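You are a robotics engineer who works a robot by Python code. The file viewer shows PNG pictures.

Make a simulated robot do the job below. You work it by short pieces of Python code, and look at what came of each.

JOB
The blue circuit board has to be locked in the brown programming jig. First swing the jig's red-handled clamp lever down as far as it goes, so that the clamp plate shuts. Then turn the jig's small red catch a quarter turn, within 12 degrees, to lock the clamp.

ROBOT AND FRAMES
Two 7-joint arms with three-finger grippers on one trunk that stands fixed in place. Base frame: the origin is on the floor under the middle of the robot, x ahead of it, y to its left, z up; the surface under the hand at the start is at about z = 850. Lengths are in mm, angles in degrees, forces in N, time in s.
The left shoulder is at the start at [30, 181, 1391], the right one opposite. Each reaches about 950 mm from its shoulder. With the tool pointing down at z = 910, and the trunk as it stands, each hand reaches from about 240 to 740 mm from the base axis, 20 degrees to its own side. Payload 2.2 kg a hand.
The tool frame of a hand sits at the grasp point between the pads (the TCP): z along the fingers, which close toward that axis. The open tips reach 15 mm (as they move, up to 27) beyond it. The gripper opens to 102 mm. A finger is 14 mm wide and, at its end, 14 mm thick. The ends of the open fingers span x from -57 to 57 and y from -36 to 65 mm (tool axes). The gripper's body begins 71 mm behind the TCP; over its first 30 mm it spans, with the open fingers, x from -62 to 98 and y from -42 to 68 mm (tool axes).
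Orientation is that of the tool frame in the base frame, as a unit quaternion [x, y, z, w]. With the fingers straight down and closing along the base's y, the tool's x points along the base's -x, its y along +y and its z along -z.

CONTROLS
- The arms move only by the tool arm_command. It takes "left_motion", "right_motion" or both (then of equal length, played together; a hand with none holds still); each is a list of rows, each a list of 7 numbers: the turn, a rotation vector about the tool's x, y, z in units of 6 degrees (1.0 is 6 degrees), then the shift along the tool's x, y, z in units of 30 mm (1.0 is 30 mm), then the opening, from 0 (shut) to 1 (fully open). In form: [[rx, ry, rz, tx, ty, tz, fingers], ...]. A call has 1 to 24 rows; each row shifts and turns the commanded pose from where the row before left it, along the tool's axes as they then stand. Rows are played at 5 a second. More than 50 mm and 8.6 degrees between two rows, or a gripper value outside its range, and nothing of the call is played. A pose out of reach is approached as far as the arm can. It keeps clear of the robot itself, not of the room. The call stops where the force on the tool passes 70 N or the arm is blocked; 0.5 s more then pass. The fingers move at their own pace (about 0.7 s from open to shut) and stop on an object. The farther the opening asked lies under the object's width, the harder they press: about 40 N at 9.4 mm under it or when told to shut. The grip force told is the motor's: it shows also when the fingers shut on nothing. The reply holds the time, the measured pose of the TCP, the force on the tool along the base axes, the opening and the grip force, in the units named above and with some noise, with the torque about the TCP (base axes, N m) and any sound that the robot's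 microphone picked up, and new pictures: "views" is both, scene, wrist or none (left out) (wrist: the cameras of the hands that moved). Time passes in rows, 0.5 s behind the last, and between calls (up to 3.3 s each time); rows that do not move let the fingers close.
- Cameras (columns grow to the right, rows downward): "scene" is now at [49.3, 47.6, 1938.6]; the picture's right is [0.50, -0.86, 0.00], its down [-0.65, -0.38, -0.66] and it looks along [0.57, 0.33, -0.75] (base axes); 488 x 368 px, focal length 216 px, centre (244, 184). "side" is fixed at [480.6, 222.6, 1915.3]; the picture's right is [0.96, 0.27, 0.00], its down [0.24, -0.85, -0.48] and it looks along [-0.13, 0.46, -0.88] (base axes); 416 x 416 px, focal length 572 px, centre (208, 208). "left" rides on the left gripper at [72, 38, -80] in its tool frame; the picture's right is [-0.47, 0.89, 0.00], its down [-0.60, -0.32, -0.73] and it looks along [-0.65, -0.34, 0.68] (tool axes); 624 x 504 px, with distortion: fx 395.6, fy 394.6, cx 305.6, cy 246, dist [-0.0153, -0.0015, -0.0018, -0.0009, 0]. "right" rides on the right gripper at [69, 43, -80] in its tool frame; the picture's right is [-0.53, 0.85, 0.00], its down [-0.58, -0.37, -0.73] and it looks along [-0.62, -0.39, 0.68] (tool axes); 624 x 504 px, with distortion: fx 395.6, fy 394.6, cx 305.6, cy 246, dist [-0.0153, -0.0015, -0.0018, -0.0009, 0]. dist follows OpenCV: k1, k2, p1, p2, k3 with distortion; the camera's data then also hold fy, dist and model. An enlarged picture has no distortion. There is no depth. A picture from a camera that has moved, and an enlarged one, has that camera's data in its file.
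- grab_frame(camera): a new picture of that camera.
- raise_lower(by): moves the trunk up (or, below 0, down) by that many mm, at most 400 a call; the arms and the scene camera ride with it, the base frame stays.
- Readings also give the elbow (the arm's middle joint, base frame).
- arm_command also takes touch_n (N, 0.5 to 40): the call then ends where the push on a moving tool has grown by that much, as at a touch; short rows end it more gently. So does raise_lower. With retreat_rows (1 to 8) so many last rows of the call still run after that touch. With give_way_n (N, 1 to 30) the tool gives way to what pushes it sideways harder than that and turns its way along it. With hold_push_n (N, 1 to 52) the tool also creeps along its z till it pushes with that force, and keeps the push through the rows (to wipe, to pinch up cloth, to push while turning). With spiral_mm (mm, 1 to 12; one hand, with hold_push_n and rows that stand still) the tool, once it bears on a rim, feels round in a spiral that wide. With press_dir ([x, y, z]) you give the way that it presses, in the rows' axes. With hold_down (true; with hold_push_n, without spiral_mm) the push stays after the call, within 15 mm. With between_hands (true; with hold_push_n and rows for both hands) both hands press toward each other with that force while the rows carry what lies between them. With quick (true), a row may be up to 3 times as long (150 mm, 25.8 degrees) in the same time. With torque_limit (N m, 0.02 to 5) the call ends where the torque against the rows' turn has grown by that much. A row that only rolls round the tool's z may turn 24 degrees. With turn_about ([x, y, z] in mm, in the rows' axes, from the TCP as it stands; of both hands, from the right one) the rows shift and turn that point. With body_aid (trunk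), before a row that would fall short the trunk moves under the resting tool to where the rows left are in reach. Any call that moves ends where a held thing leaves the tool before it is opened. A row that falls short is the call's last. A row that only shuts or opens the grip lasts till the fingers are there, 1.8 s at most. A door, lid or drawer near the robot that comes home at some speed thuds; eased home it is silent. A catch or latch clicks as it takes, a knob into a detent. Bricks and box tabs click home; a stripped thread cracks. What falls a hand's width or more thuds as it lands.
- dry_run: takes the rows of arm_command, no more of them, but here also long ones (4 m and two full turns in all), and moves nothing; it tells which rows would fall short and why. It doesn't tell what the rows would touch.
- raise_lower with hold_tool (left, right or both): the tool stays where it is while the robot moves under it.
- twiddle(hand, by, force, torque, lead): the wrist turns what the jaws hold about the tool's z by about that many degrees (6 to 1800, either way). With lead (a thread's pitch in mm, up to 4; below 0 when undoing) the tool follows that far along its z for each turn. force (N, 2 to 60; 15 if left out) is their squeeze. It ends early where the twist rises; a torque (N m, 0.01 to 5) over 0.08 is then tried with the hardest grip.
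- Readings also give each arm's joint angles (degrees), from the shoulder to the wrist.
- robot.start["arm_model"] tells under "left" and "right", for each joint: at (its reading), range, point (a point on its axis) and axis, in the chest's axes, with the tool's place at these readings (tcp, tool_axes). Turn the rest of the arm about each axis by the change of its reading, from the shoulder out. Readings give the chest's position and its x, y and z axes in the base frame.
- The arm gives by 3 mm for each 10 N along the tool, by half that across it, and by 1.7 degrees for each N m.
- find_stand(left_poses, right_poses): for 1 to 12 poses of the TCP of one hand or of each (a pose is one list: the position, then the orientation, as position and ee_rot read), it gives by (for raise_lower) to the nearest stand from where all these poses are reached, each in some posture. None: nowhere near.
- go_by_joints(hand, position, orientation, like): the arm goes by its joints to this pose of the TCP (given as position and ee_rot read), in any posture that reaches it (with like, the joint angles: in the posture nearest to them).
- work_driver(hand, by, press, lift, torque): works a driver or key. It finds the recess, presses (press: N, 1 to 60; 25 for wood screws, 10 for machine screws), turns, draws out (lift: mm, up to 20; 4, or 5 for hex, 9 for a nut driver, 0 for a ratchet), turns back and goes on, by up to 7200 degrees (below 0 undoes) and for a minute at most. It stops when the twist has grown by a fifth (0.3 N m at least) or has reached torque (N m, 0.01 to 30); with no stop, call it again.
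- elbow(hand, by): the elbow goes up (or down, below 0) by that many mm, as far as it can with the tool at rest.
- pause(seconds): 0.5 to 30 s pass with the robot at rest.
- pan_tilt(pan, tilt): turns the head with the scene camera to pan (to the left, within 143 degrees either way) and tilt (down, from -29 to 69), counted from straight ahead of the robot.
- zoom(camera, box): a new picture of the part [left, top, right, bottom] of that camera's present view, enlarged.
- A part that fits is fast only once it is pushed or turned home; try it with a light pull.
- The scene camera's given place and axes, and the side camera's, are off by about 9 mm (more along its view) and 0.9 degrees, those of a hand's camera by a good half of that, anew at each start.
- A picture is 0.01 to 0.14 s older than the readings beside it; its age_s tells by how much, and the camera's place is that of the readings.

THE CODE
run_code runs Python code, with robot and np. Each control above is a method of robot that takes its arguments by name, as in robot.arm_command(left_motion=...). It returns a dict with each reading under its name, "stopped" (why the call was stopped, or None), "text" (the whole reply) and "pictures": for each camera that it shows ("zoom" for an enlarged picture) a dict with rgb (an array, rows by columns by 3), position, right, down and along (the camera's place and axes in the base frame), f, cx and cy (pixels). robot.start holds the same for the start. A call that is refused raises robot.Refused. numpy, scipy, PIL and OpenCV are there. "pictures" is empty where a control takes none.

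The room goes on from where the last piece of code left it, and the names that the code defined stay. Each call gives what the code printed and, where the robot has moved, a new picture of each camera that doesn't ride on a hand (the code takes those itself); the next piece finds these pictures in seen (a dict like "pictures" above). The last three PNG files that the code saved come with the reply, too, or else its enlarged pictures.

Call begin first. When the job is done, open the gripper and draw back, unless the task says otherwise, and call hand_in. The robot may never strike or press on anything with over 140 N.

Request:
begin()

```text
The code runs in /workdir/runs/start0.
clock: 0.0
left_position: [166.0, 588.6, 1211.6]
left_ee_rot: [0.0, 1.0, -0.001, -0.001]
left_wrist_force: [-0.5, -0.2, 0.2]
left_torque: [0.02, -0.01, 0.01]
left_opening: 99.9
left_gripper_force: 0.1
left_joint angles: [69.8, -0.1, 14.5, 111.5, -11.6, 35.7, -61.5]
left_elbow: [59.4, 374.7, 1700.8]
right_position: [486.4, 87.5, 1234.2]
right_ee_rot: [0.0, 1.0, 0.0, -0.001]
right_wrist_force: [-0.1, -1.0, 0.1]
right_torque: [-0.03, -0.02, -0.03]
right_opening: 99.6
right_gripper_force: 0.0
right_joint angles: [-31.3, 45.4, 1.0, 97.0, -22.6, 49.5, 48.0]
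right_elbow: [283.2, -117.8, 1660.8]
trunk travel left (down, up): [-475.0, 65.0]
chest position: [2.7, 2.7, 1389.4]
chest axes: [[1.0, 0.0, -0.0022], [0.0, 1.0, -0.0021], [0.0022, 0.0021, 1.0]]
head pan, tilt: [30.2, 48.7]
at 0 s; pictures: scene, side
```

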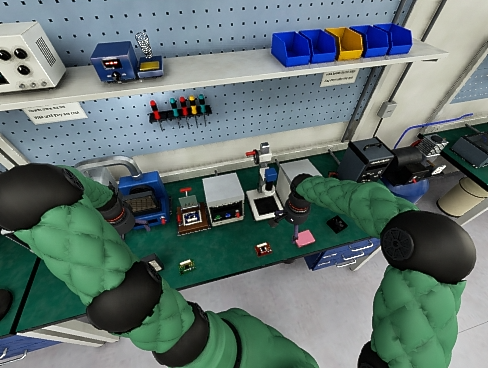

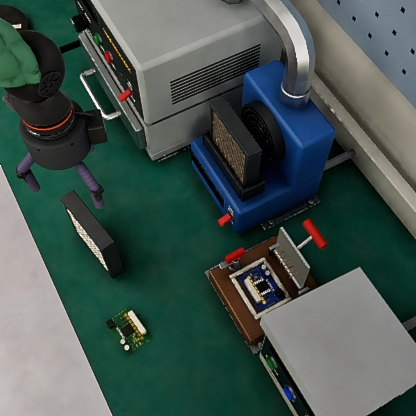

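```python
from PIL import Image
z=robot.zoom(camera="side",box=[195,205,345,355])
Image.fromarray(z['pictures']['zoom']['rgb']).save('a.png')
print({k:v for k,v in z['pictures']['zoom'].items() if k!='rgb'})
z=robot.zoom(camera="scene",box=[160,175,230,245])
Image.fromarray(z['pictures']['zoom']['rgb']).save('b.png')
print({k:v for k,v in z['pictures']['zoom'].items() if k!='rgb'})
print(robot.start.keys())
print(robot.start['arm_model'])
for k,p in robot.start['pictures'].items(): print(k,{a:b for a,b in p.items() if a!='rgb'})
```

```text
{'position': array([ 480.6,  222.6, 1915.3]), 'right': array([0.9618, 0.2738, 0.    ]), 'down': array([ 0.2407, -0.8456, -0.4765]), 'along': array([-0.1304,  0.4583, -0.8792]), 'f': 1584.9, 'cx': 36.1, 'cy': 8.3, 'age_s': 0.1}
{'position': array([  49.3,   47.6, 1938.6]), 'right': array([ 5.024e-01, -8.646e-01,  7.000e-04]), 'down': array([-0.6508, -0.3787, -0.6581]), 'along': array([ 0.5693,  0.3301, -0.753 ]), 'f': 1134.7, 'cx': 501.6, 'cy': 47.3, 'age_s': 0.107}
dict_keys(['stopped', 'text', 'clock', 'left_position', 'left_ee_rot', 'left_wrist_force', 'left_torque', 'left_opening', 'left_gripper_force', 'left_joint angles', 'left_elbow', 'right_position', 'right_ee_rot', 'right_wrist_force', 'right_torque', 'right_opening', 'right_gripper_force', 'right_joint angles', 'right_elbow', 'trunk travel left (down, up)', 'chest position', 'chest axes', 'head pan, tilt', 'pictures', 'arm_model'])
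{'left': {'at': [69.79, -0.09, 14.47, 111.46, -11.63, 35.73, -61.46], 'range': [[-129.0, 129.0], [-84.0, 118.0], [-26.0, 95.0], [2.0, 147.0], [-164.0, 164.0], [-115.0, 115.0], [-172.0, 172.0]], 'point': [[27.3, 121.2, -155.7], [26.9, 178.3, 1.8], [26.4, 241.9, 177.9], [54.9, 374.0, 312.9], [93.7, 461.1, 245.2], [159.9, 582.3, 55.1], [160.2, 582.5, -14.9]], 'axis': [[-0.0021, 0.3409, 0.9401], [-0.9382, 0.3247, -0.1198], [-0.9382, 0.3247, -0.1198], [-0.9382, 0.3247, -0.1198], [-0.2818, -0.5155, 0.8092], [-0.8785, 0.4778, -0.0015], [-0.0034, -0.0032, 1.0]], 'slides': [False, False, False, False, False, False, False], 'tcp': [160.7, 583.0, -173.4], 'tool_axes': [[-1.0, 0.0001, -0.0034], [0.0, 1.0, 0.0032], [0.0034, 0.0032, -1.0]]}, 'right': {'at': [-31.28, 45.37, 1.03, 97.02, -22.64, 49.49, 48.02], 'range': [[-129.0, 129.0], [-84.0, 118.0], [-26.0, 95.0], [2.0, 147.0], [-164.0, 164.0], [-115.0, 115.0], [-172.0, 172.0]], 'point': [[27.3, -126.4, -156.2], [26.9, -184.2, 1.0], [140.5, -164.6, 148.6], [278.5, -120.8, 273.1], [361.0, -51.0, 228.5], [481.0, 82.4, 76.7], [481.2, 82.6, 6.7]], 'axis': [[0.0021, 0.3449, -0.9387], [-0.5198, 0.8022, 0.2936], [-0.5198, 0.8022, 0.2936], [-0.5198, 0.8022, 0.2936], [0.5106, 0.5673, -0.6461], [-0.7434, 0.6688, -0.0003], [0.0034, 0.0033, -1.0]], 'slides': [False, False, False, False, False, False, False], 'tcp': [481.8, 83.1, -151.8], 'tool_axes': [[-1.0, -0.0001, -0.0034], [-0.0001, 1.0, 0.0033], [0.0034, 0.0033, -1.0]]}}
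scene {'position': array([  49.3,   47.6, 1938.6]), 'right': array([ 5.024e-01, -8.646e-01,  7.000e-04]), 'down': array([-0.6508, -0.3787, -0.6581]), 'along': array([ 0.5693,  0.3301, -0.753 ]), 'f': 215.8, 'cx': 244.0, 'cy': 184.0, 'age_s': 0.107}
right {'position': array([ 418.9,  133.2, 1313.6]), 'right': array([ 0.5361,  0.8442, -0.0011]), 'down': array([ 0.5766, -0.3653,  0.7309]), 'along': array([ 0.6166, -0.3924, -0.6826]), 'f': 395.6, 'cx': 305.6, 'cy': 246.0, 'fy': 394.6, 'dist': array([-0.0153, -0.0015, -0.0018, -0.0009,  0.    ]), 'model': 'radial', 'age_s': 0.076}
left {'position': array([  94.6,  626.6, 1292.5]), 'right': array([ 0.4658,  0.8849, -0.0016]), 'down': array([ 0.6049, -0.3171,  0.7305]), 'along': array([ 0.6458, -0.3413, -0.6829]), 'f': 395.6, 'cx': 305.6, 'cy': 246.0, 'fy': 394.6, 'dist': array([-0.0153, -0.0015, -0.0018, -0.0009,  0.    ]), 'model': 'radial', 'age_s': 0.102}
side {'position': array([ 480.6,  222.6, 1915.3]), 'right': array([0.9618, 0.2738, 0.    ]), 'down': array([ 0.2407, -0.8456, -0.4765]), 'along': array([-0.1304,  0.4583, -0.8792]), 'f': 571.5, 'cx': 208.0, 'cy': 208.0, 'age_s': 0.1}
at 0 s; pictures: a.png, b.png
```

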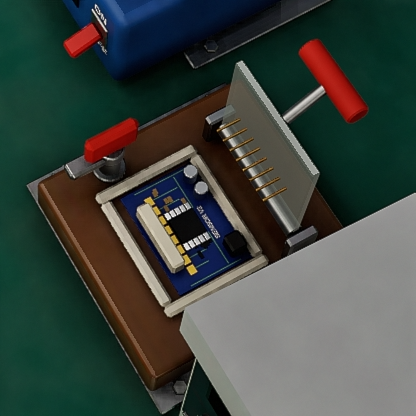

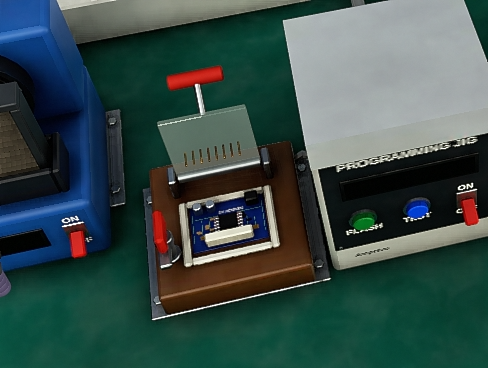

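```python
import cv2
from scipy.spatial.transform import Rotation as Rot
np.set_printoptions(precision=2,suppress=True)
def ray(p,u,v):
    if 'dist' in p and p.get('dist') is not None:
        K=np.array([[p['f'],0,p['cx']],[0,p.get('fy',p['f']),p['cy']],[0,0,1]])
        x,y=cv2.undistortPoints(np.array([[[u,v]]],float),K,np.array(p['dist'],float))[0,0]
    else:
        x=(u-p['cx'])/p['f'];y=(v-p['cy'])/p.get('fy',p['f'])
    d=np.array(p['along'])+x*np.array(p['right'])+y*np.array(p['down'])
    return np.array(p['position'],float),d/np.linalg.norm(d)
def tri(*obs):
    A=np.zeros((3,3));b=np.zeros(3);rs=[]
    for p,u,v in obs:
        o,d=ray(p,u,v);M=np.eye(3)-np.outer(d,d);A+=M;b+=M@o;rs.append((o,M))
    X=np.linalg.solve(A,b)
    return X,[round(float(np.linalg.norm(M@(X-o))),1) for o,M in rs]
def onz(p,u,v,z):
    o,d=ray(p,u,v);return o+d*(z-o[2])/d[2]
def proj(p,X):
    X=np.atleast_2d(X)-np.array(p['position'])
    c=np.stack([X@np.array(p['right']),X@np.array(p['down']),X@np.array(p['along'])],1)
    if 'dist' in p and p.get('dist') is not None:
        K=np.array([[p['f'],0,p['cx']],[0,p.get('fy',p['f']),p['cy']],[0,0,1]])
        return cv2.projectPoints(c,np.zeros(3),np.zeros(3),K,np.array(p['dist'],float))[0][:,0]
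    return np.stack([p['cx']+p['f']*c[:,0]/c[:,2],p['cy']+p['f']*c[:,1]/c[:,2]],1)
zs=robot.zoom(camera="side",box=[195,205,345,355])['pictures']['zoom']
zc=robot.zoom(camera="scene",box=[160,175,230,245])['pictures']['zoom']
for n,a,b in [('hL',(309,47),(168,82)),('hR',(358,113),(222,73)),('hC',(333,80),(196,78)),('catch',(112,137),(159,230)),('plateTL',(240,62),(158,123)),('plateTR',(319,173),(245,105)),('rodbase',(288,118),(202,113)),('frameFL',(99,196),(184,266)),('frameBL',(192,148),(180,204)),('frameBR',(267,262),(269,186)),('frameFR',(169,314),(279,247)),('baseFL',(37,187),(158,304)),('hingeL',(213,120),(172,173)),('hingeR',(304,235),(264,152))]:
    print(n,*tri((zs,*a),(zc,*b)))
```

```text
hL [ 518.98  708.35 1035.92] [6.7, 6.7]
hR [ 557.21  671.25 1034.13] [5.2, 5.2]
hC [ 538.15  689.3  1034.65] [5.6, 5.6]
catch [410.4  651.77 949.87] [5.4, 5.4]
plateTL [ 480.09  692.83 1021.56] [5.8, 5.8]
plateTR [ 542.54  631.51 1022.13] [5.5, 5.5]
rodbase [ 517.12  668.01 1012.72] [6.5, 6.5]
frameFL [408.88 629.84 899.57] [6.6, 6.6]
frameBL [462.21 678.65 907.93] [6.8, 6.8]
frameBR [529.34 611.69 906.93] [6.2, 6.2]
frameFR [475.38 559.25 902.06] [4.8, 4.8]
baseFL [364.89 628.76 889.75] [7.0, 7.0]
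hingeL [471.38 684.84 949.36] [7.7, 7.7]
hingeR [546.8  624.8  939.41] [7.0, 7.0]
at 0 s; pictures: 004_zoom.png, 005_zoom.png
```

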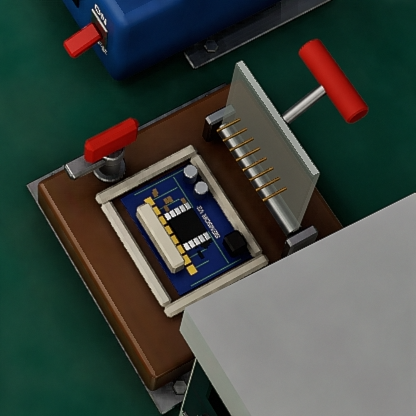

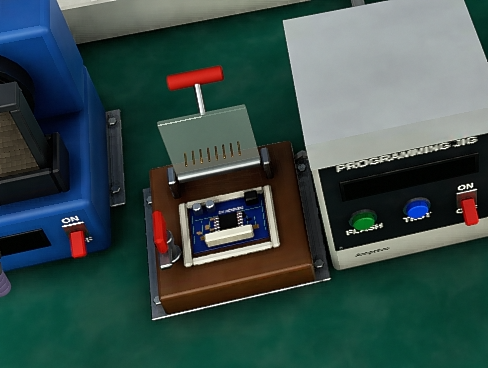

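```python
S=robot.start['pictures']['side'];C=robot.start['pictures']['scene']
print('box corner top FL',tri((zs,186,306),(zc,311,173)))
print('ext switch',tri((zs,82,42),(zc,78,245)))
print('box top BL',tri((S,360,267),(zc,284,20)))
state={'r':robot.start}
def upd(r):
    state['r']=r;return r
def pose(h='left'):
    r=state['r'];return np.array(r[h+'_position'],float),Rot.from_quat(r[h+'_ee_rot'])
Rdown=Rot.from_quat([0,1,0,0])
def Rz(a): return Rot.from_euler('z',a,degrees=True)
def rows_between(p0,R0,p1,R1,g,step=40,astep=7.5,n=None):
    rv=(R0.inv()*R1).as_rotvec()
    if n is None: n=max(1,int(np.ceil(np.linalg.norm(p1-p0)/step)),int(np.ceil(np.degrees(np.linalg.norm(rv))/astep)))
    rows=[];R=R0
    for i in range(n):
        d=R.inv().apply((p1-p0)/n)
        rows.append([*(np.degrees(rv)/n/6),*(d/30),g]);R=R*Rot.from_rotvec(rv/n)
    return [[float(x) for x in r] for r in rows]
def brief(r,h='left'):
    print('t',r.get('clock'),'stop',r['stopped'],'pos',r[h+'_position'],'q',r[h+'_ee_rot'],'F',r[h+'_wrist_force'],'T',r[h+'_torque'],'open',r[h+'_opening'],'gf',r[h+'_gripper_force'],'J',r[h+'_joint angles'],'elb',r[h+'_elbow'])
p0,R0=pose()
rows=rows_between(p0,R0,np.array([330,520,1170.]),Rz(72)*Rdown,1.0)
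print(len(rows));print(robot.dry_run(left_motion=rows)['text'])
```

```text
box corner top FL (array([ 486.03,  507.39, 1064.33]), [1.0, 1.0])
ext switch (array([368.18, 735.22, 911.28]), [6.2, 6.2])
box top BL (array([ 612.58,  623.  , 1089.63]), [5.5, 5.5])
10
every row is in reach
at 0 s; pictures: scene, side
```

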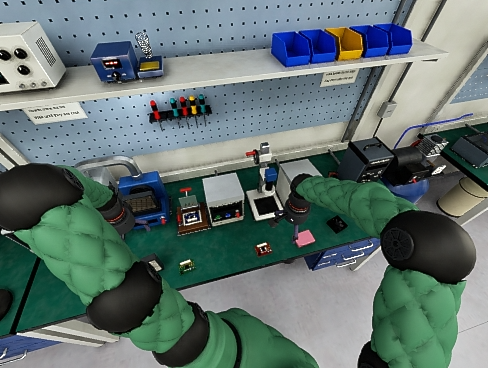

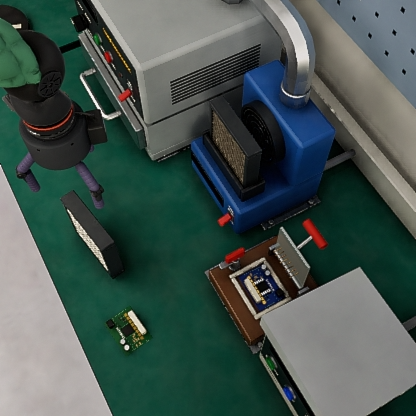

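```python
def goto(p,R,g,h='left',step=40,astep=7.5,views=None,**kw):
    p0,R0=pose(h)
    rows=rows_between(p0,R0,np.array(p,float),R,g,step,astep)
    for i in range(0,len(rows),24):
        r=upd(robot.arm_command(**{h+'_motion':rows[i:i+24]},**kw))
        if r['stopped']: break
    brief(r,h);return r
pics={}
def snap(name,cam='left'):
    r=robot.grab_frame(camera=cam);p=r['pictures'][cam];pics[name]=p
    Image.fromarray(p['rgb']).save(name+'.png');return p
def zoomp(name,box,cam='left'):
    r=robot.zoom(camera=cam,box=box);p=r['pictures']['zoom'];pics[name]=p
    Image.fromarray(p['rgb']).save(name+'.png');return p
goto([330,520,1150],Rz(72)*Rdown,1.0)
snap('v1');
```

```text
t 2.7 stop None pos [329.4, 521.5, 1149.9] q [-0.589, 0.808, 0.001, 0.002] F [0.5, -1.3, 0.6] T [0.03, 0.01, 0.0] open 99.9 gf 0.1 J [47.1, 8.3, 24.8, 101.3, -25.5, 32.8, 45.1] elb [138.7, 402.6, 1652.2]
at 3 s; pictures: scene, side, v1.png
```

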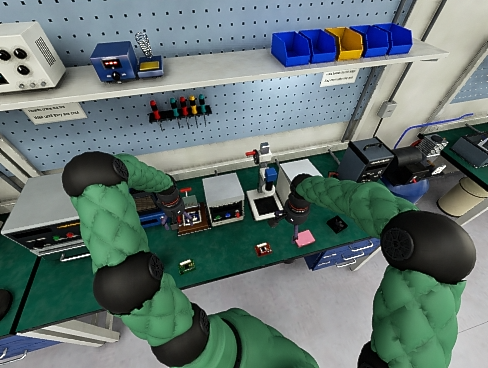

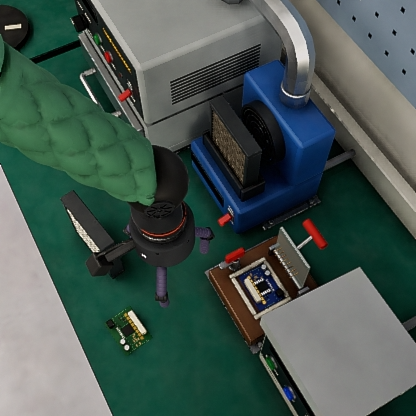

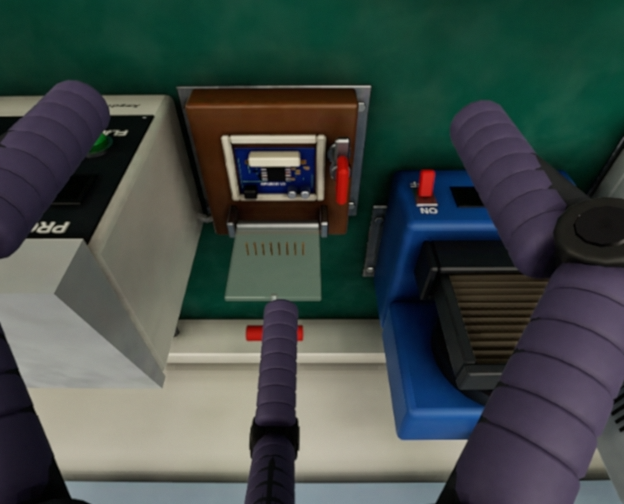

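```python
zoomp('z1',[160,70,400,360]);zoomp('z2',[290,115,390,225]);print({k:v for k,v in pics['z1'].items() if k!='rgb'},pics['z1']['rgb'].shape)
```

```text
{'position': array([ 271.4,  464.2, 1229.9]), 'right': array([-0.7 ,  0.71,  0.  ]), 'down': array([0.49, 0.48, 0.73]), 'along': array([ 0.52,  0.51, -0.68]), 'f': 682.3, 'cx': 356.2, 'cy': 304.7, 'age_s': 0.11} (503, 624, 3)
at 3 s; pictures: z1.png, z2.png
```

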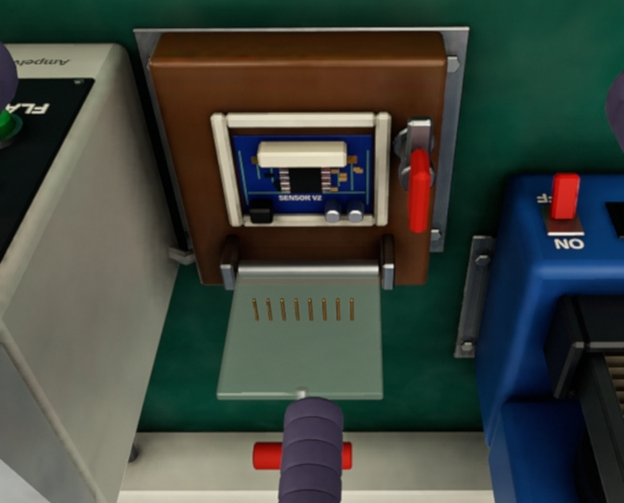

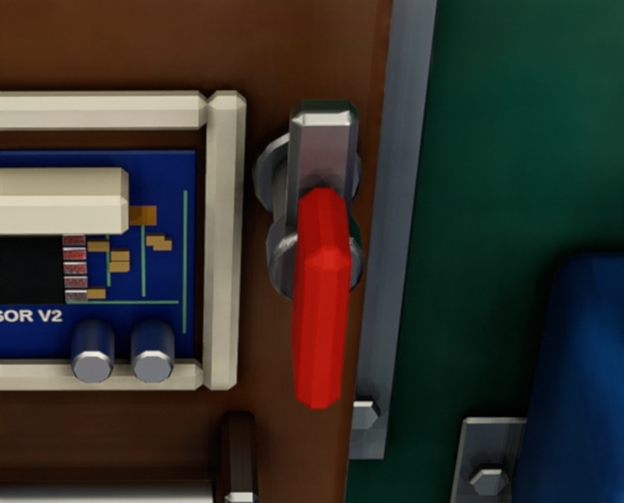

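```python
goto([400,530,1150],Rz(95)*Rdown,1.0)
snap('v2');
goto([370,620,1170],Rz(40)*Rdown,1.0)
snap('v3');
```

```text
t 4.8 stop None pos [400.0, 526.0, 1152.7] q [0.736, -0.677, 0.003, 0.0] F [0.1, -0.5, 0.2] T [0.02, 0.0, 0.0] open 99.9 gf 0.1 J [41.6, 15.4, 23.7, 90.3, -23.5, 39.1, 69.8] elb [176.3, 407.3, 1629.4]
t 6.9 stop None pos [370.7, 620.3, 1167.9] q [-0.342, 0.94, 0.001, -0.003] F [0.2, -0.7, 0.2] T [-0.02, -0.06, -0.02] open 99.9 gf 0.1 J [50.2, 21.2, 16.0, 83.1, -18.4, 45.5, 1.1] elb [166.4, 435.4, 1617.6]
at 7 s; pictures: scene, side, v2.png, v3.png
```

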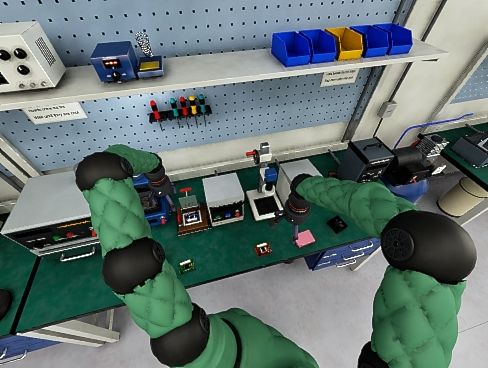

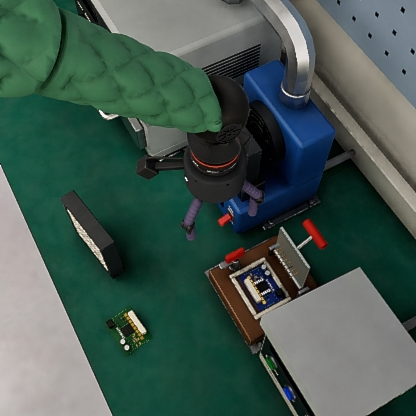

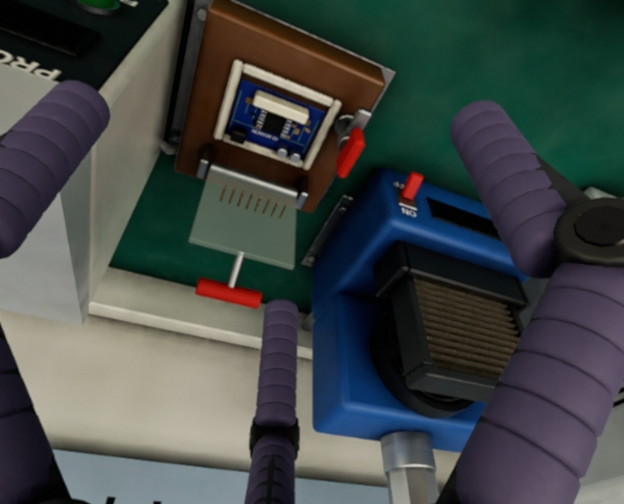

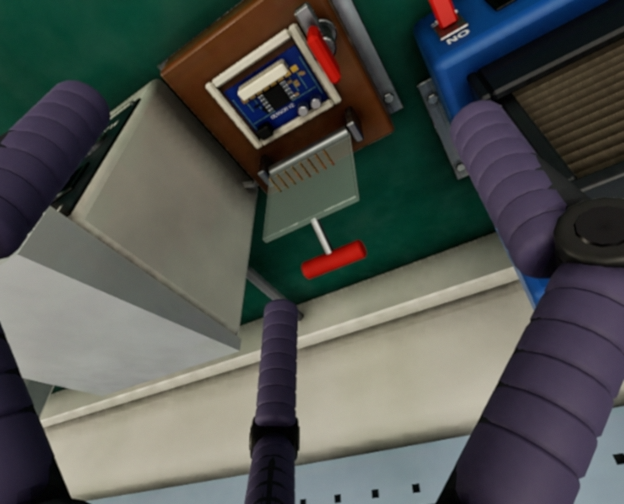

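```python
zoomp('z3',[150,0,450,300]);
goto([400,530,1150],Rz(95)*Rdown,1.0)
upd(robot.pause(seconds=0.5));brief(state['r'])
zoomp('z4',[130,0,430,320]);
```

```text
t 8.9 stop None pos [400.3, 530.0, 1152.7] q [0.74, -0.673, -0.002, 0.0] F [0.0, 0.0, 0.1] T [-0.02, 0.02, 0.02] open 99.9 gf 0.1 J [41.8, 15.2, 24.4, 89.4, -24.0, 39.6, 70.6] elb [179.1, 407.8, 1626.5]
t 9.4 stop None pos [400.2, 530.1, 1152.8] q [0.739, -0.674, -0.001, 0.0] F [-0.5, -0.4, 0.4] T [0.04, 0.01, 0.0] open 99.9 gf 0.1 J [41.8, 15.2, 24.4, 89.3, -23.9, 39.6, 70.4] elb [179.1, 407.8, 1626.5]
at 9 s; pictures: scene, side, z3.png, z4.png
```

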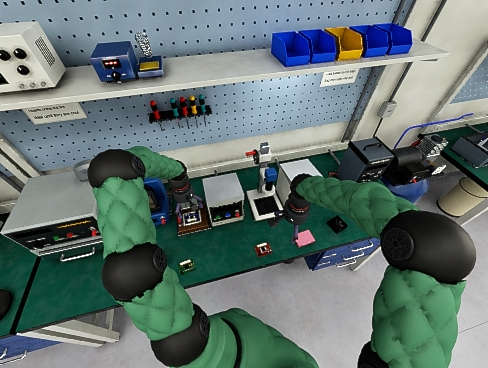

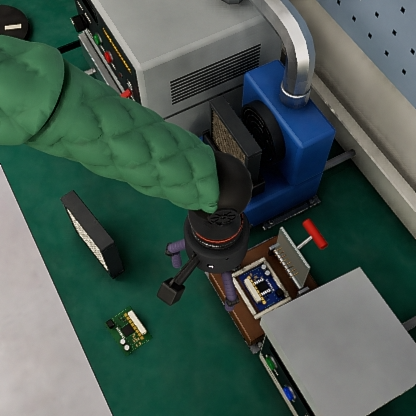

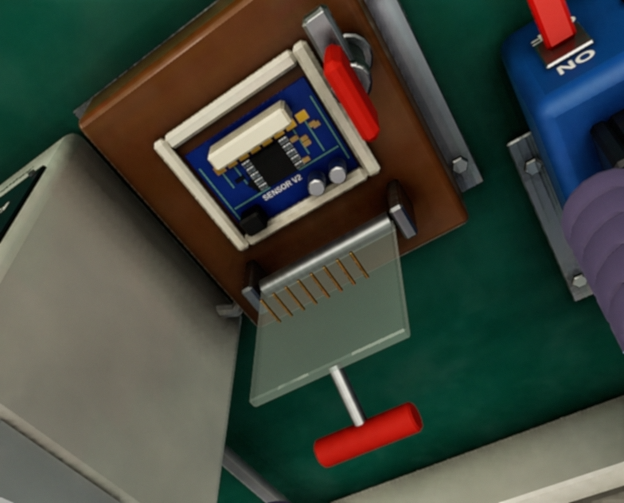

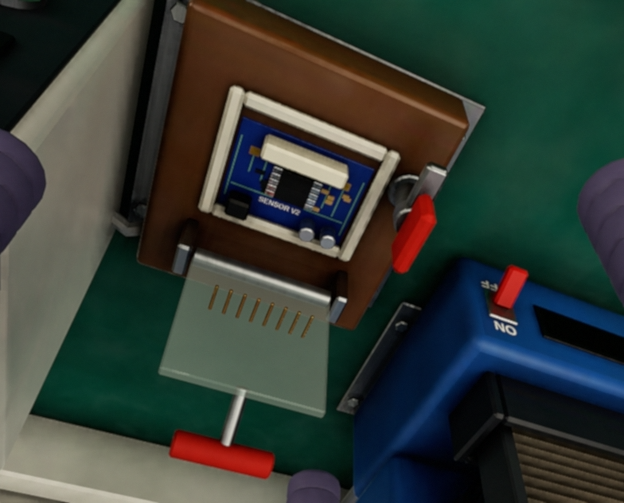

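```python
z1,z3,z4=pics['z1'],pics['z3'],pics['z4']
F={
'hR':[(z1,254,456),(z3,319,455),(z4,174,445)],
'hL':[(z1,352,455),(z3,417,417),(z4,272,465)],
'plTR':[(z1,218,398),(z3,251,404),(z4,159,372)],
'plTL':[(z1,383,398),(z3,410,335),(z4,325,415)],
'rodb':[(z1,302,393),(z3,335,369),(z4,242,392)],
'hingeR':[(z1,239,270),(z3,261,286),(z4,195,259)],
'hingeL':[(z1,380,270),(z3,389,222),(z4,331,299)],
'frFR':[(z1,217,116),(z3,160,143),(z4,236,89)],
'frFL':[(z1,385,115),(z3,301,44),(z4,395,155)],
'frBR':[(z1,236,224),(z3,242,247),(z4,205,209)],
'frBL':[(z1,382,224),(z3,375,171),(z4,345,259)],
'cap1':[(z1,333,216),(z3,317,187),(z4,307,235)],
'cap2':[(z1,355,216),(z3,338,175),(z4,328,242)],
'tongue':[(z1,421,124),(z3,313,14),(z4,437,170)],
'wingF':[(z1,422,178),(z3,335,62),(z4,428,215)],
'wingB':[(z1,417,231),(z3,371,138),(z4,401,270)],
'baseFR':[(z1,150,67),(z3,82,126),(z4,190,8)],
'baseFL':[(z1,447,66),(z4,467,130)],
'baseBL':[(z1,428,283),(z3,467,222),(z4,356,328)],
'plateFL':[(z1,469,27),(z4,485,107)],
}
P={}
for k,o in F.items():
    P[k],e=tri(*o);print(k,P[k],e)
for a,b in [('hL','hR'),('plTL','plTR'),('hingeL','hingeR'),('frFL','frFR'),('frBL','frBR'),('baseFL','baseFR')]:
    d=P[b]-P[a];print(a,b,np.linalg.norm(d),np.degrees(np.arctan2(d[1],d[0])),d[2])
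```

```text
hR [ 552.24  659.61 1031.42] [1.1, 2.7, 2.5]
hL [ 516.98  701.78 1027.46] [1.6, 2.2, 1.7]
plTR [ 536.66  620.92 1018.26] [1.7, 3.6, 3.1]
plTL [ 477.35  686.49 1015.33] [1.8, 2.7, 2.0]
rodb [ 513.82  659.64 1007.18] [1.7, 3.4, 2.8]
hingeR [533.49 619.84 924.41] [1.0, 5.0, 4.4]
hingeL [473.94 682.76 922.29] [2.0, 2.3, 2.4]
frFR [471.07 552.95 895.84] [1.3, 4.3, 3.3]
frFL [405.89 619.12 895.64] [0.9, 4.1, 3.5]
frBR [522.16 605.05 901.71] [1.4, 3.6, 3.0]
frBL [459.28 671.65 899.51] [1.4, 3.7, 3.1]
cap1 [471.46 641.12 907.4 ] [1.1, 3.7, 3.2]
cap2 [462.03 650.82 907.23] [1.1, 3.5, 2.9]
tongue [384.01 620.89 926.39] [1.5, 4.6, 3.9]
wingF [394.63 632.26 948.39] [2.7, 5.2, 3.4]
wingB [418.92 655.09 953.16] [0.9, 3.3, 2.6]
baseFR [472.09 511.34 894.78] [1.3, 5.2, 3.9]
baseFL [367.63 629.08 880.94] [0.1, 0.1]
baseBL [478.04 735.13 894.72] [2.6, 1.6, 2.2]
plateFL [353.5  637.38 843.72] [0.1, 0.1]
hL hR 55.114700151418695 -50.093061554442755 3.9542260776056537
plTL plTR 88.4664960407465 -47.871135404009856 2.929862171715854
hingeL hingeR 86.66446748619346 -46.5793133809319 2.121117210767352
frFL frFR 92.87543334396459 -45.428998955663985 0.20054685868478828
frBL frBR 91.6236430990811 -46.64888931228701 2.1959278555016226
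baseFL baseFR 158.0105966971067 -48.42167251020469 13.835510733383899
at 9 s; pictures: none, as the robot has not moved
```

```python
from scipy.optimize import least_squares
def corr(p,c):
    M=np.stack([p['right'],p['down'],p['along']],1).astype(float)
    U,_,Vt=np.linalg.svd(M);M=U@Vt
    M2=M@Rot.from_rotvec(np.radians(c[3:6])).as_matrix()
    q=dict(p);q['position']=np.array(p['position'])+M@c[:3];q['right'],q['down'],q['along']=M2.T
    return q
for p in pics.values(): p['cam']='left'
zs['cam']='side';zc['cam']='scene'
ext={'hL':((309,47),(168,82)),'hR':((358,113),(222,73)),'plTL':((240,62),(158,123)),'plTR':((319,173),(245,105)),'frFL':((99,196),(184,266)),'frBL':((192,148),(180,204)),'frBR':((267,262),(269,186)),'frFR':((169,314),(279,247)),'cap1':((201,188),(210,204)),'cap2':((190,171),(197,206))}
for k,(a,b) in ext.items():
    F[k]+=[(zs,*a),(zc,*b)]
def BA(F,sig=1.5):
    keys=list(F);X0=np.array([tri(*F[k])[0] for k in keys])
    cams=['left','side','scene'];pri=np.array([3,3,3,.35,.35,.35]+[6,6,9,.6,.6,.6]*2)
    def res(x):
        cs={n:x[6*i:6*i+6] for i,n in enumerate(cams)};X=x[18:].reshape(-1,3);out=[];cache={}
        for k,Xk in zip(keys,X):
            for p,u,v in F[k]:
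                if id(p) not in cache: cache[id(p)]=corr(p,cs[p['cam']])
                out+=list((proj(cache[id(p)],Xk)[0]-[u,v])/sig)
        return np.concatenate([out,x[:18]/pri])
    s=least_squares(res,np.concatenate([np.zeros(18),X0.ravel()]),loss='soft_l1')
    cs={n:s.x[6*i:6*i+6] for i,n in enumerate(cams)}
    print(cs,'rms',np.sqrt(np.mean(s.fun[:-18]**2))*sig)
    return cs,dict(zip(keys,s.x[18:].reshape(-1,3)))
cs,P=BA(F)
for k in P: print(k,P[k],tri(*[(corr(p,cs[p['cam']]),u,v) for p,u,v in F[k]])[1])
for a,b in [('hL','hR'),('plTL','plTR'),('hingeL','hingeR'),('frFL','frFR'),('frBL','frBR'),('baseFL','baseFR')]:
    d=P[b]-P[a];print(a,b,np.linalg.norm(d),np.degrees(np.arctan2(d[1],d[0])),d[2])
```

```text
{'left': array([10.99,  9.4 ,  0.46, -0.23, -1.  ,  0.56]), 'side': array([-3.83,  1.04, 13.32,  0.49,  0.02,  0.42]), 'scene': array([-0.67,  1.04, 15.28, -0.26,  0.02,  0.41])} rms 1.1454647615906108
hR [ 549.89  664.68 1043.03] [0.2, 1.1, 0.3, 1.6, 0.5]
hL [ 513.69  704.37 1041.35] [0.4, 0.6, 1.2, 0.7, 1.2]
plTR [ 535.3   627.5  1028.93] [0.6, 1.5, 0.6, 1.1, 0.4]
plTL [ 475.11  690.08 1029.01] [1.1, 1.0, 0.7, 0.8, 0.7]
rodb [ 511.09  664.15 1020.18] [0.7, 0.3, 0.6]
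hingeR [530.78 624.95 938.72] [0.0, 1.5, 1.5]
hingeL [472.64 686.57 938.18] [1.4, 1.4, 1.2]
frFR [468.74 560.48 909.7 ] [0.8, 0.4, 0.6, 0.7, 1.9]
frFL [405.11 626.14 911.68] [0.6, 0.6, 1.1, 0.5, 1.9]
frBR [521.87 611.36 913.05] [1.2, 1.0, 1.1, 0.8, 1.0]
frBL [457.6  675.78 916.66] [0.1, 0.3, 1.0, 0.4, 1.1]
cap1 [469.77 646.32 922.84] [0.5, 0.1, 0.3, 0.3, 0.5]
cap2 [460.34 655.74 923.49] [0.4, 0.4, 0.2, 0.5, 0.6]
tongue [383.85 628.31 940.9 ] [0.6, 0.5, 0.7]
wingF [394.64 639.75 960.12] [1.6, 1.2, 1.2]
wingB [418.62 661.18 967.18] [0.2, 0.6, 0.4]
baseFR [468.86 519.74 909.43] [0.7, 1.2, 0.6]
baseFL [365.27 631.84 904.48] [0.0, 0.0]
baseBL [477.14 736.33 912.52] [2.1, 2.3, 1.6]
plateFL [352.18 640.05 868.85] [0.2, 0.2]
hL hR 53.73911073173649 -47.633008159132636 1.6722388540074462
plTL plTR 86.83671562377165 -46.11325376636336 -0.08245161511467813
hingeL hingeR 84.72062098753192 -46.66089807181162 0.5430272331634569
frFL frFR 91.45662247963502 -45.9032062546568 -1.9831817045993603
frBL frBR 91.0719955265746 -45.069676352265255 -3.6049363125779337
baseFL baseFR 152.72387987759964 -47.2596044867013 4.955997443336969
at 9 s; pictures: none, as the robot has not moved
```

```python
p=snap('v4');pt,Rt=pose()
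print(state['r']['chest position'])
M=np.stack([p['right'],p['down'],p['along']],1)
print('cam in tool',Rt.inv().apply(p['position']-pt),Rt.inv().as_matrix()@M)
tips=np.array([[0,57,8],[49.4,-28.5,8],[-49.4,-28.5,8]])
W=pt+Rt.apply(tips)
print(proj(p,W));print(proj(corr(p,cs['left']),W))
im=cv2.resize(p['rgb'],None,fx=2,fy=2,interpolation=cv2.INTER_CUBIC)
for q,col in [(p,(255,255,0)),(corr(p,cs['left']),(0,255,255))]:
    for w in W:
        d=w-q['position'];d/=np.linalg.norm(d);a=np.cross(d,[0,0,1]);a/=np.linalg.norm(a);b=np.cross(d,a)
        pts=proj(q,np.array([w+7*(np.cos(t)*a+np.sin(t)*b) for t in np.linspace(0,6.283,40)]))
        cv2.polylines(im,[np.round(pts*2+.5).astype(np.int32)],True,col,1)
Image.fromarray(im).save('ov.png')
```

```text
[4.5, 3.1, 1389.4]
cam in tool [ 71.22  38.92 -79.85] [[-0.47 -0.6  -0.65]
 [ 0.88 -0.32 -0.34]
 [ 0.   -0.73  0.68]]
[[499.83 139.51]
 [104.86 125.46]
 [297.4  319.3 ]]
[[464.04  97.5 ]
 [ 67.09  89.15]
 [277.75 295.14]]
at 9 s; pictures: v4.png, ov.png
```

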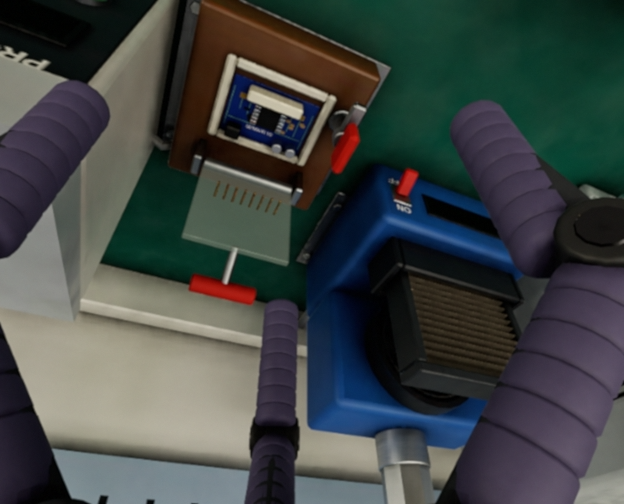

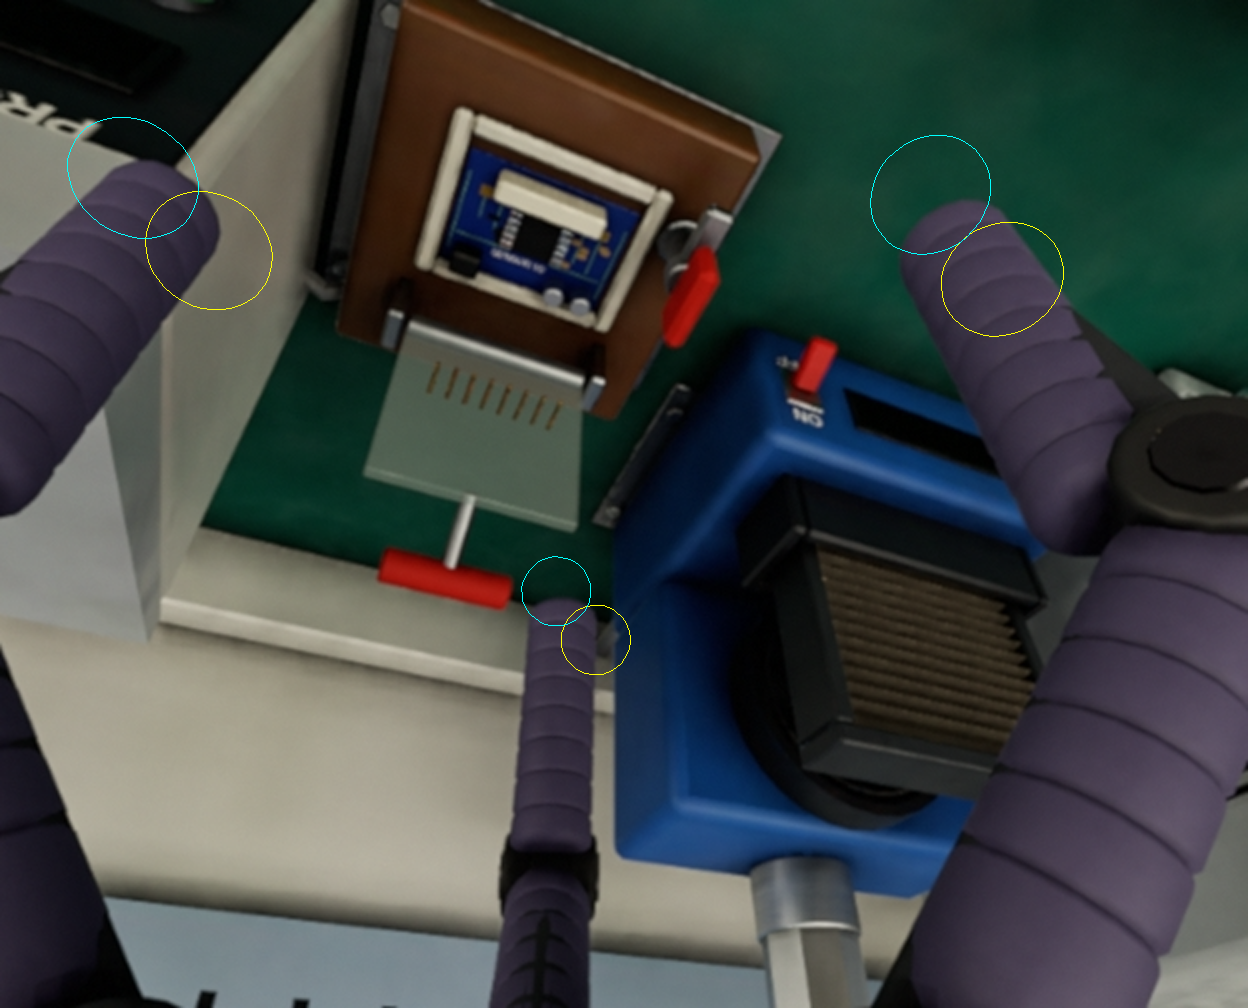

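```python
v1,v2,v4=pics['v1'],pics['v2'],pics['v4']
print('filter top right-front',tri((v1,458,388),(v4,408,381),(S,244,160)))
print('blue top right-back',tri((v1,400,437),(v4,310,427)))
print('box top front-left',tri((v1,56,268),(S,260,319)), tri((v1,164,386),(v4,76,319),(S,360,267)))
cal=[]
def calview(p,R,g=1.0):
    goto(p,R,g);r=upd(robot.pause(seconds=0.6))
    q=robot.grab_frame(camera='left')['pictures']['left'];q['cam']='left';q['tool']=pose();cal.append(q);return q
a=44.0
ed=np.array([np.cos(np.radians(a)),np.sin(np.radians(a)),0]);er=np.array([ed[1],-ed[0],0]);ez=np.array([0,0,1.])
def tilt(ax,deg): return Rot.from_rotvec(np.radians(deg)*np.array(ax))
calview([350,520,1090],tilt(er,-20)*Rz(72)*Rdown)
calview([350,530,1060],Rz(72)*Rdown)
calview([380,560,1130],tilt(er,-25)*Rz(60)*Rdown)
calview([400,600,1170],tilt(er,-10)*Rz(20)*Rdown)
Image.fromarray(np.vstack([np.hstack([c['rgb'] for c in cal[:2]]),np.hstack([c['rgb'] for c in cal[2:4]])])).save('m.png')
```

```text
filter top right-front (array([ 399.01,  747.9 , 1107.5 ]), [2.3, 7.2, 5.1])
blue top right-back (array([ 538.69,  880.55, 1082.9 ]), [0.8, 0.8])
box top front-left (array([ 483.37,  487.38, 1095.17]), [4.2, 4.2]) (array([ 616.87,  621.1 , 1076.77]), [0.4, 2.0, 2.2])
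t 11.0 stop None pos [349.1, 520.6, 1090.8] q [-0.576, 0.799, -0.024, -0.172] F [0.0, 0.2, -0.3] T [-0.01, -0.02, 0.02] open 99.9 gf 0.0 J [46.7, 28.8, 20.9, 81.6, -17.6, 55.4, 38.2] elb [207.7, 443.5, 1565.8]
t 12.9 stop None pos [349.6, 530.7, 1059.3] q [-0.589, 0.808, -0.001, 0.001] F [-0.5, 0.2, 0.2] T [0.04, 0.0, 0.0] open 99.9 gf 0.1 J [48.8, 19.9, 29.9, 91.0, -29.9, 26.7, 48.7] elb [183.3, 435.9, 1584.0]
t 14.8 stop None pos [381.3, 558.9, 1129.4] q [-0.487, 0.846, -0.052, -0.211] F [-1.1, -0.1, -0.8] T [0.01, -0.04, -0.02] open 99.9 gf 0.0 J [46.0, 37.0, 12.9, 69.7, -14.9, 71.9, 23.1] elb [223.9, 452.6, 1548.6]
t 17.1 stop None pos [400.2, 597.8, 1171.9] q [-0.172, 0.981, -0.049, -0.073] F [0.0, 0.3, 0.3] T [0.03, -0.01, -0.03] open 99.9 gf 0.0 J [46.2, 28.9, 12.7, 74.5, -16.6, 60.2, -17.3] elb [195.3, 443.0, 1591.1]
at 18 s; pictures: scene, side, m.png
```

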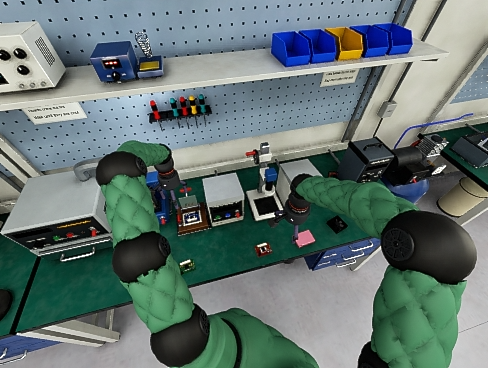

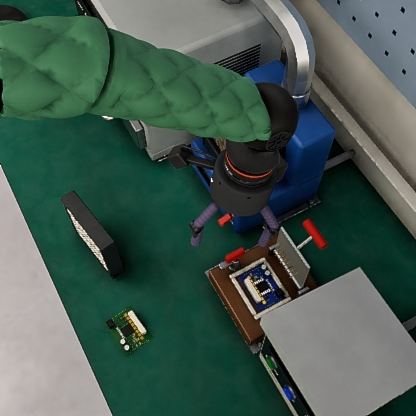

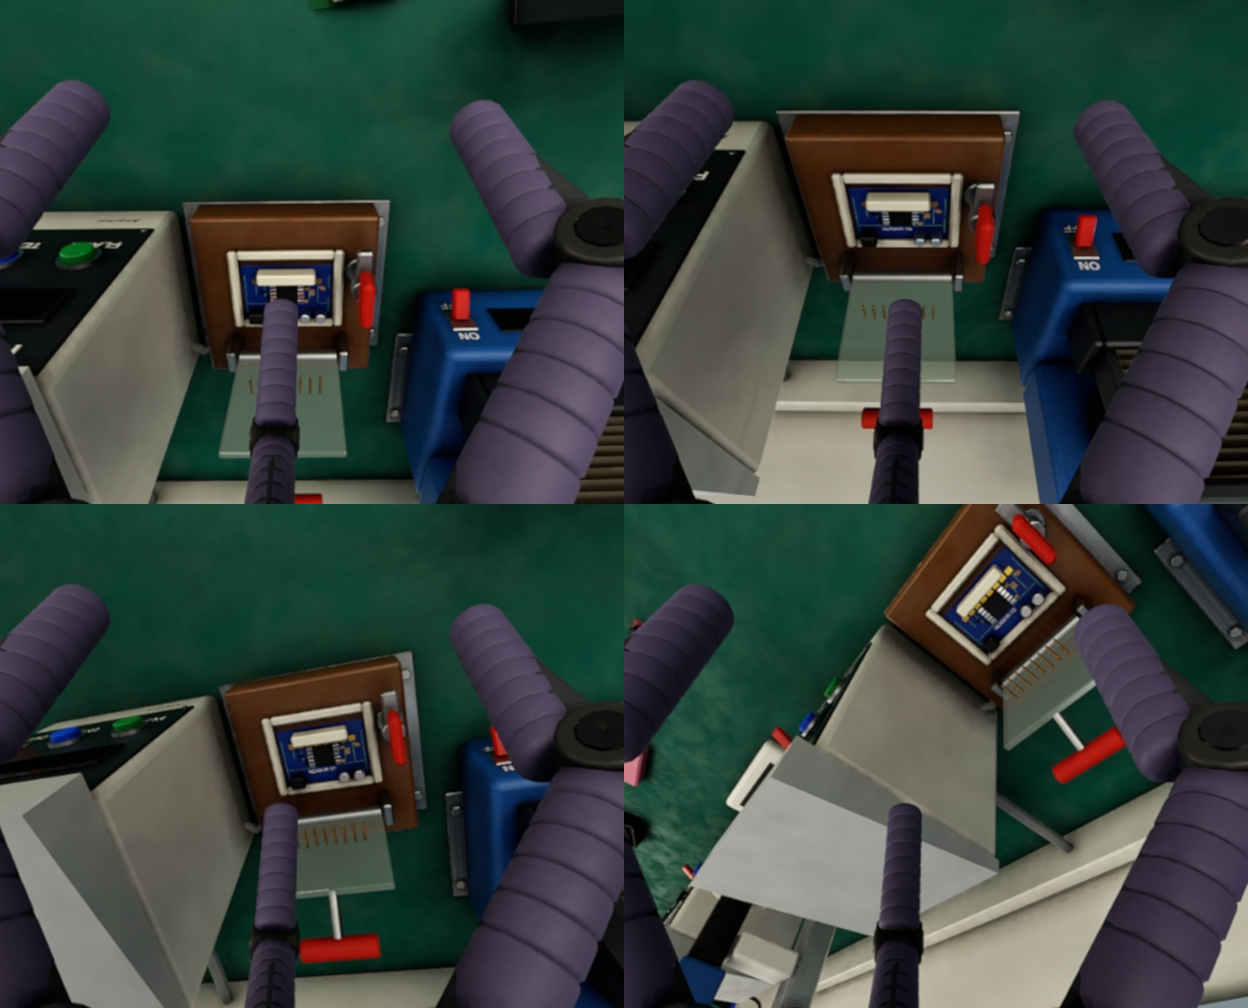

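```python
Hn=np.array([505,659,932.]);Hd=np.array([533,684,1037.])
def q7(p,R): return [*map(float,p),*map(float,R.as_quat())]
Rg=Rz(a-90)*Rdown
print(tilt(er,20).apply([0,0,-1]))
for t in [0,15,30]:
    print(t,robot.find_stand(left_poses=[q7(Hd+[0,0,60],tilt(er,t)*Rg),q7(Hd,tilt(er,t)*Rg),q7(Hn-104*ed+[0,0,40],tilt(er,t+25)*Rg)])['text'])
    p0,R0=pose()
    print(robot.dry_run(left_motion=rows_between(p0,R0,Hd+[0,0,80],tilt(er,t)*Rg,.5)+rows_between(Hd+[0,0,80],tilt(er,t)*Rg,Hd,tilt(er,t)*Rg,.5))['text'])
```

```text
[ 0.25  0.24 -0.94]
0 by: None
every row is in reach
15 by: -100.0
every row is in reach
30 by: -100.0
every row is in reach
at 18 s; pictures: scene, side
```

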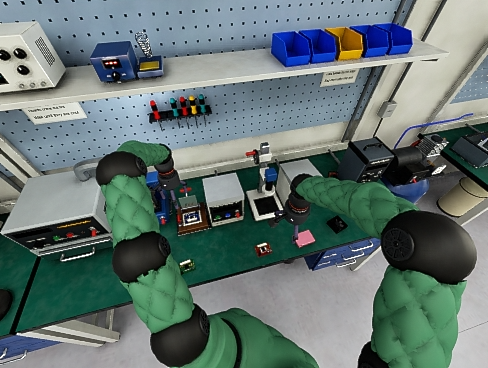

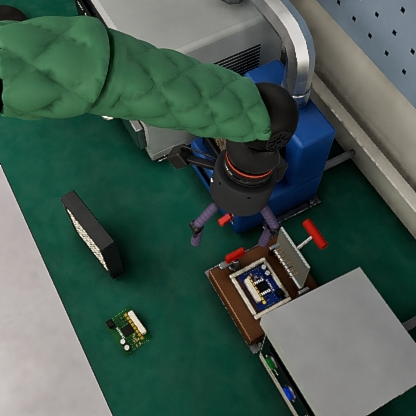

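```python
r=upd(robot.raise_lower(by=-100,hold_tool='both'));brief(r);brief(r,'right');print(r['chest position'])
calview([440,620,1170],tilt(er,10)*Rz(-15)*Rdown)
calview([470,630,1160],tilt(er,15)*Rg)
Image.fromarray(np.hstack([c['rgb'] for c in cal[4:6]])).save('m.png')
```

```text
t 19.9 stop None pos [400.3, 597.8, 1172.0] q [-0.173, 0.981, -0.046, -0.073] F [0.2, -0.7, -0.1] T [0.02, 0.03, 0.0] open 99.9 gf 0.1 J [43.8, 24.7, 5.1, 76.7, -15.5, 70.0, -17.7] elb [177.7, 420.1, 1541.5]
t 19.9 stop None pos [487.3, 88.2, 1234.3] q [0.0, 1.0, 0.0, -0.001] F [0.3, 0.0, -0.2] T [-0.01, 0.02, 0.0] open 99.6 gf 0.1 J [-34.3, 43.8, -10.3, 97.9, -18.8, 61.5, 45.2] elb [248.3, -133.8, 1597.2]
[3.6, 3.3, 1291.2]
t 22.1 stop None pos [440.5, 620.4, 1168.6] q [0.129, 0.988, 0.066, 0.055] F [-0.9, -0.5, -1.1] T [-0.02, 0.01, 0.0] open 99.9 gf 0.1 J [42.8, 18.6, 8.3, 84.1, -19.5, 46.5, -48.2] elb [162.2, 406.0, 1563.8]
t 24.2 stop None pos [468.9, 630.9, 1161.2] q [0.389, 0.912, 0.122, 0.049] F [0.2, -0.2, -0.4] T [0.01, 0.01, 0.0] open 99.9 gf 0.1 J [41.5, 20.8, 8.4, 82.9, -23.0, 40.8, -75.7] elb [174.8, 409.8, 1551.8]
at 25 s; pictures: scene, side, m.png
```

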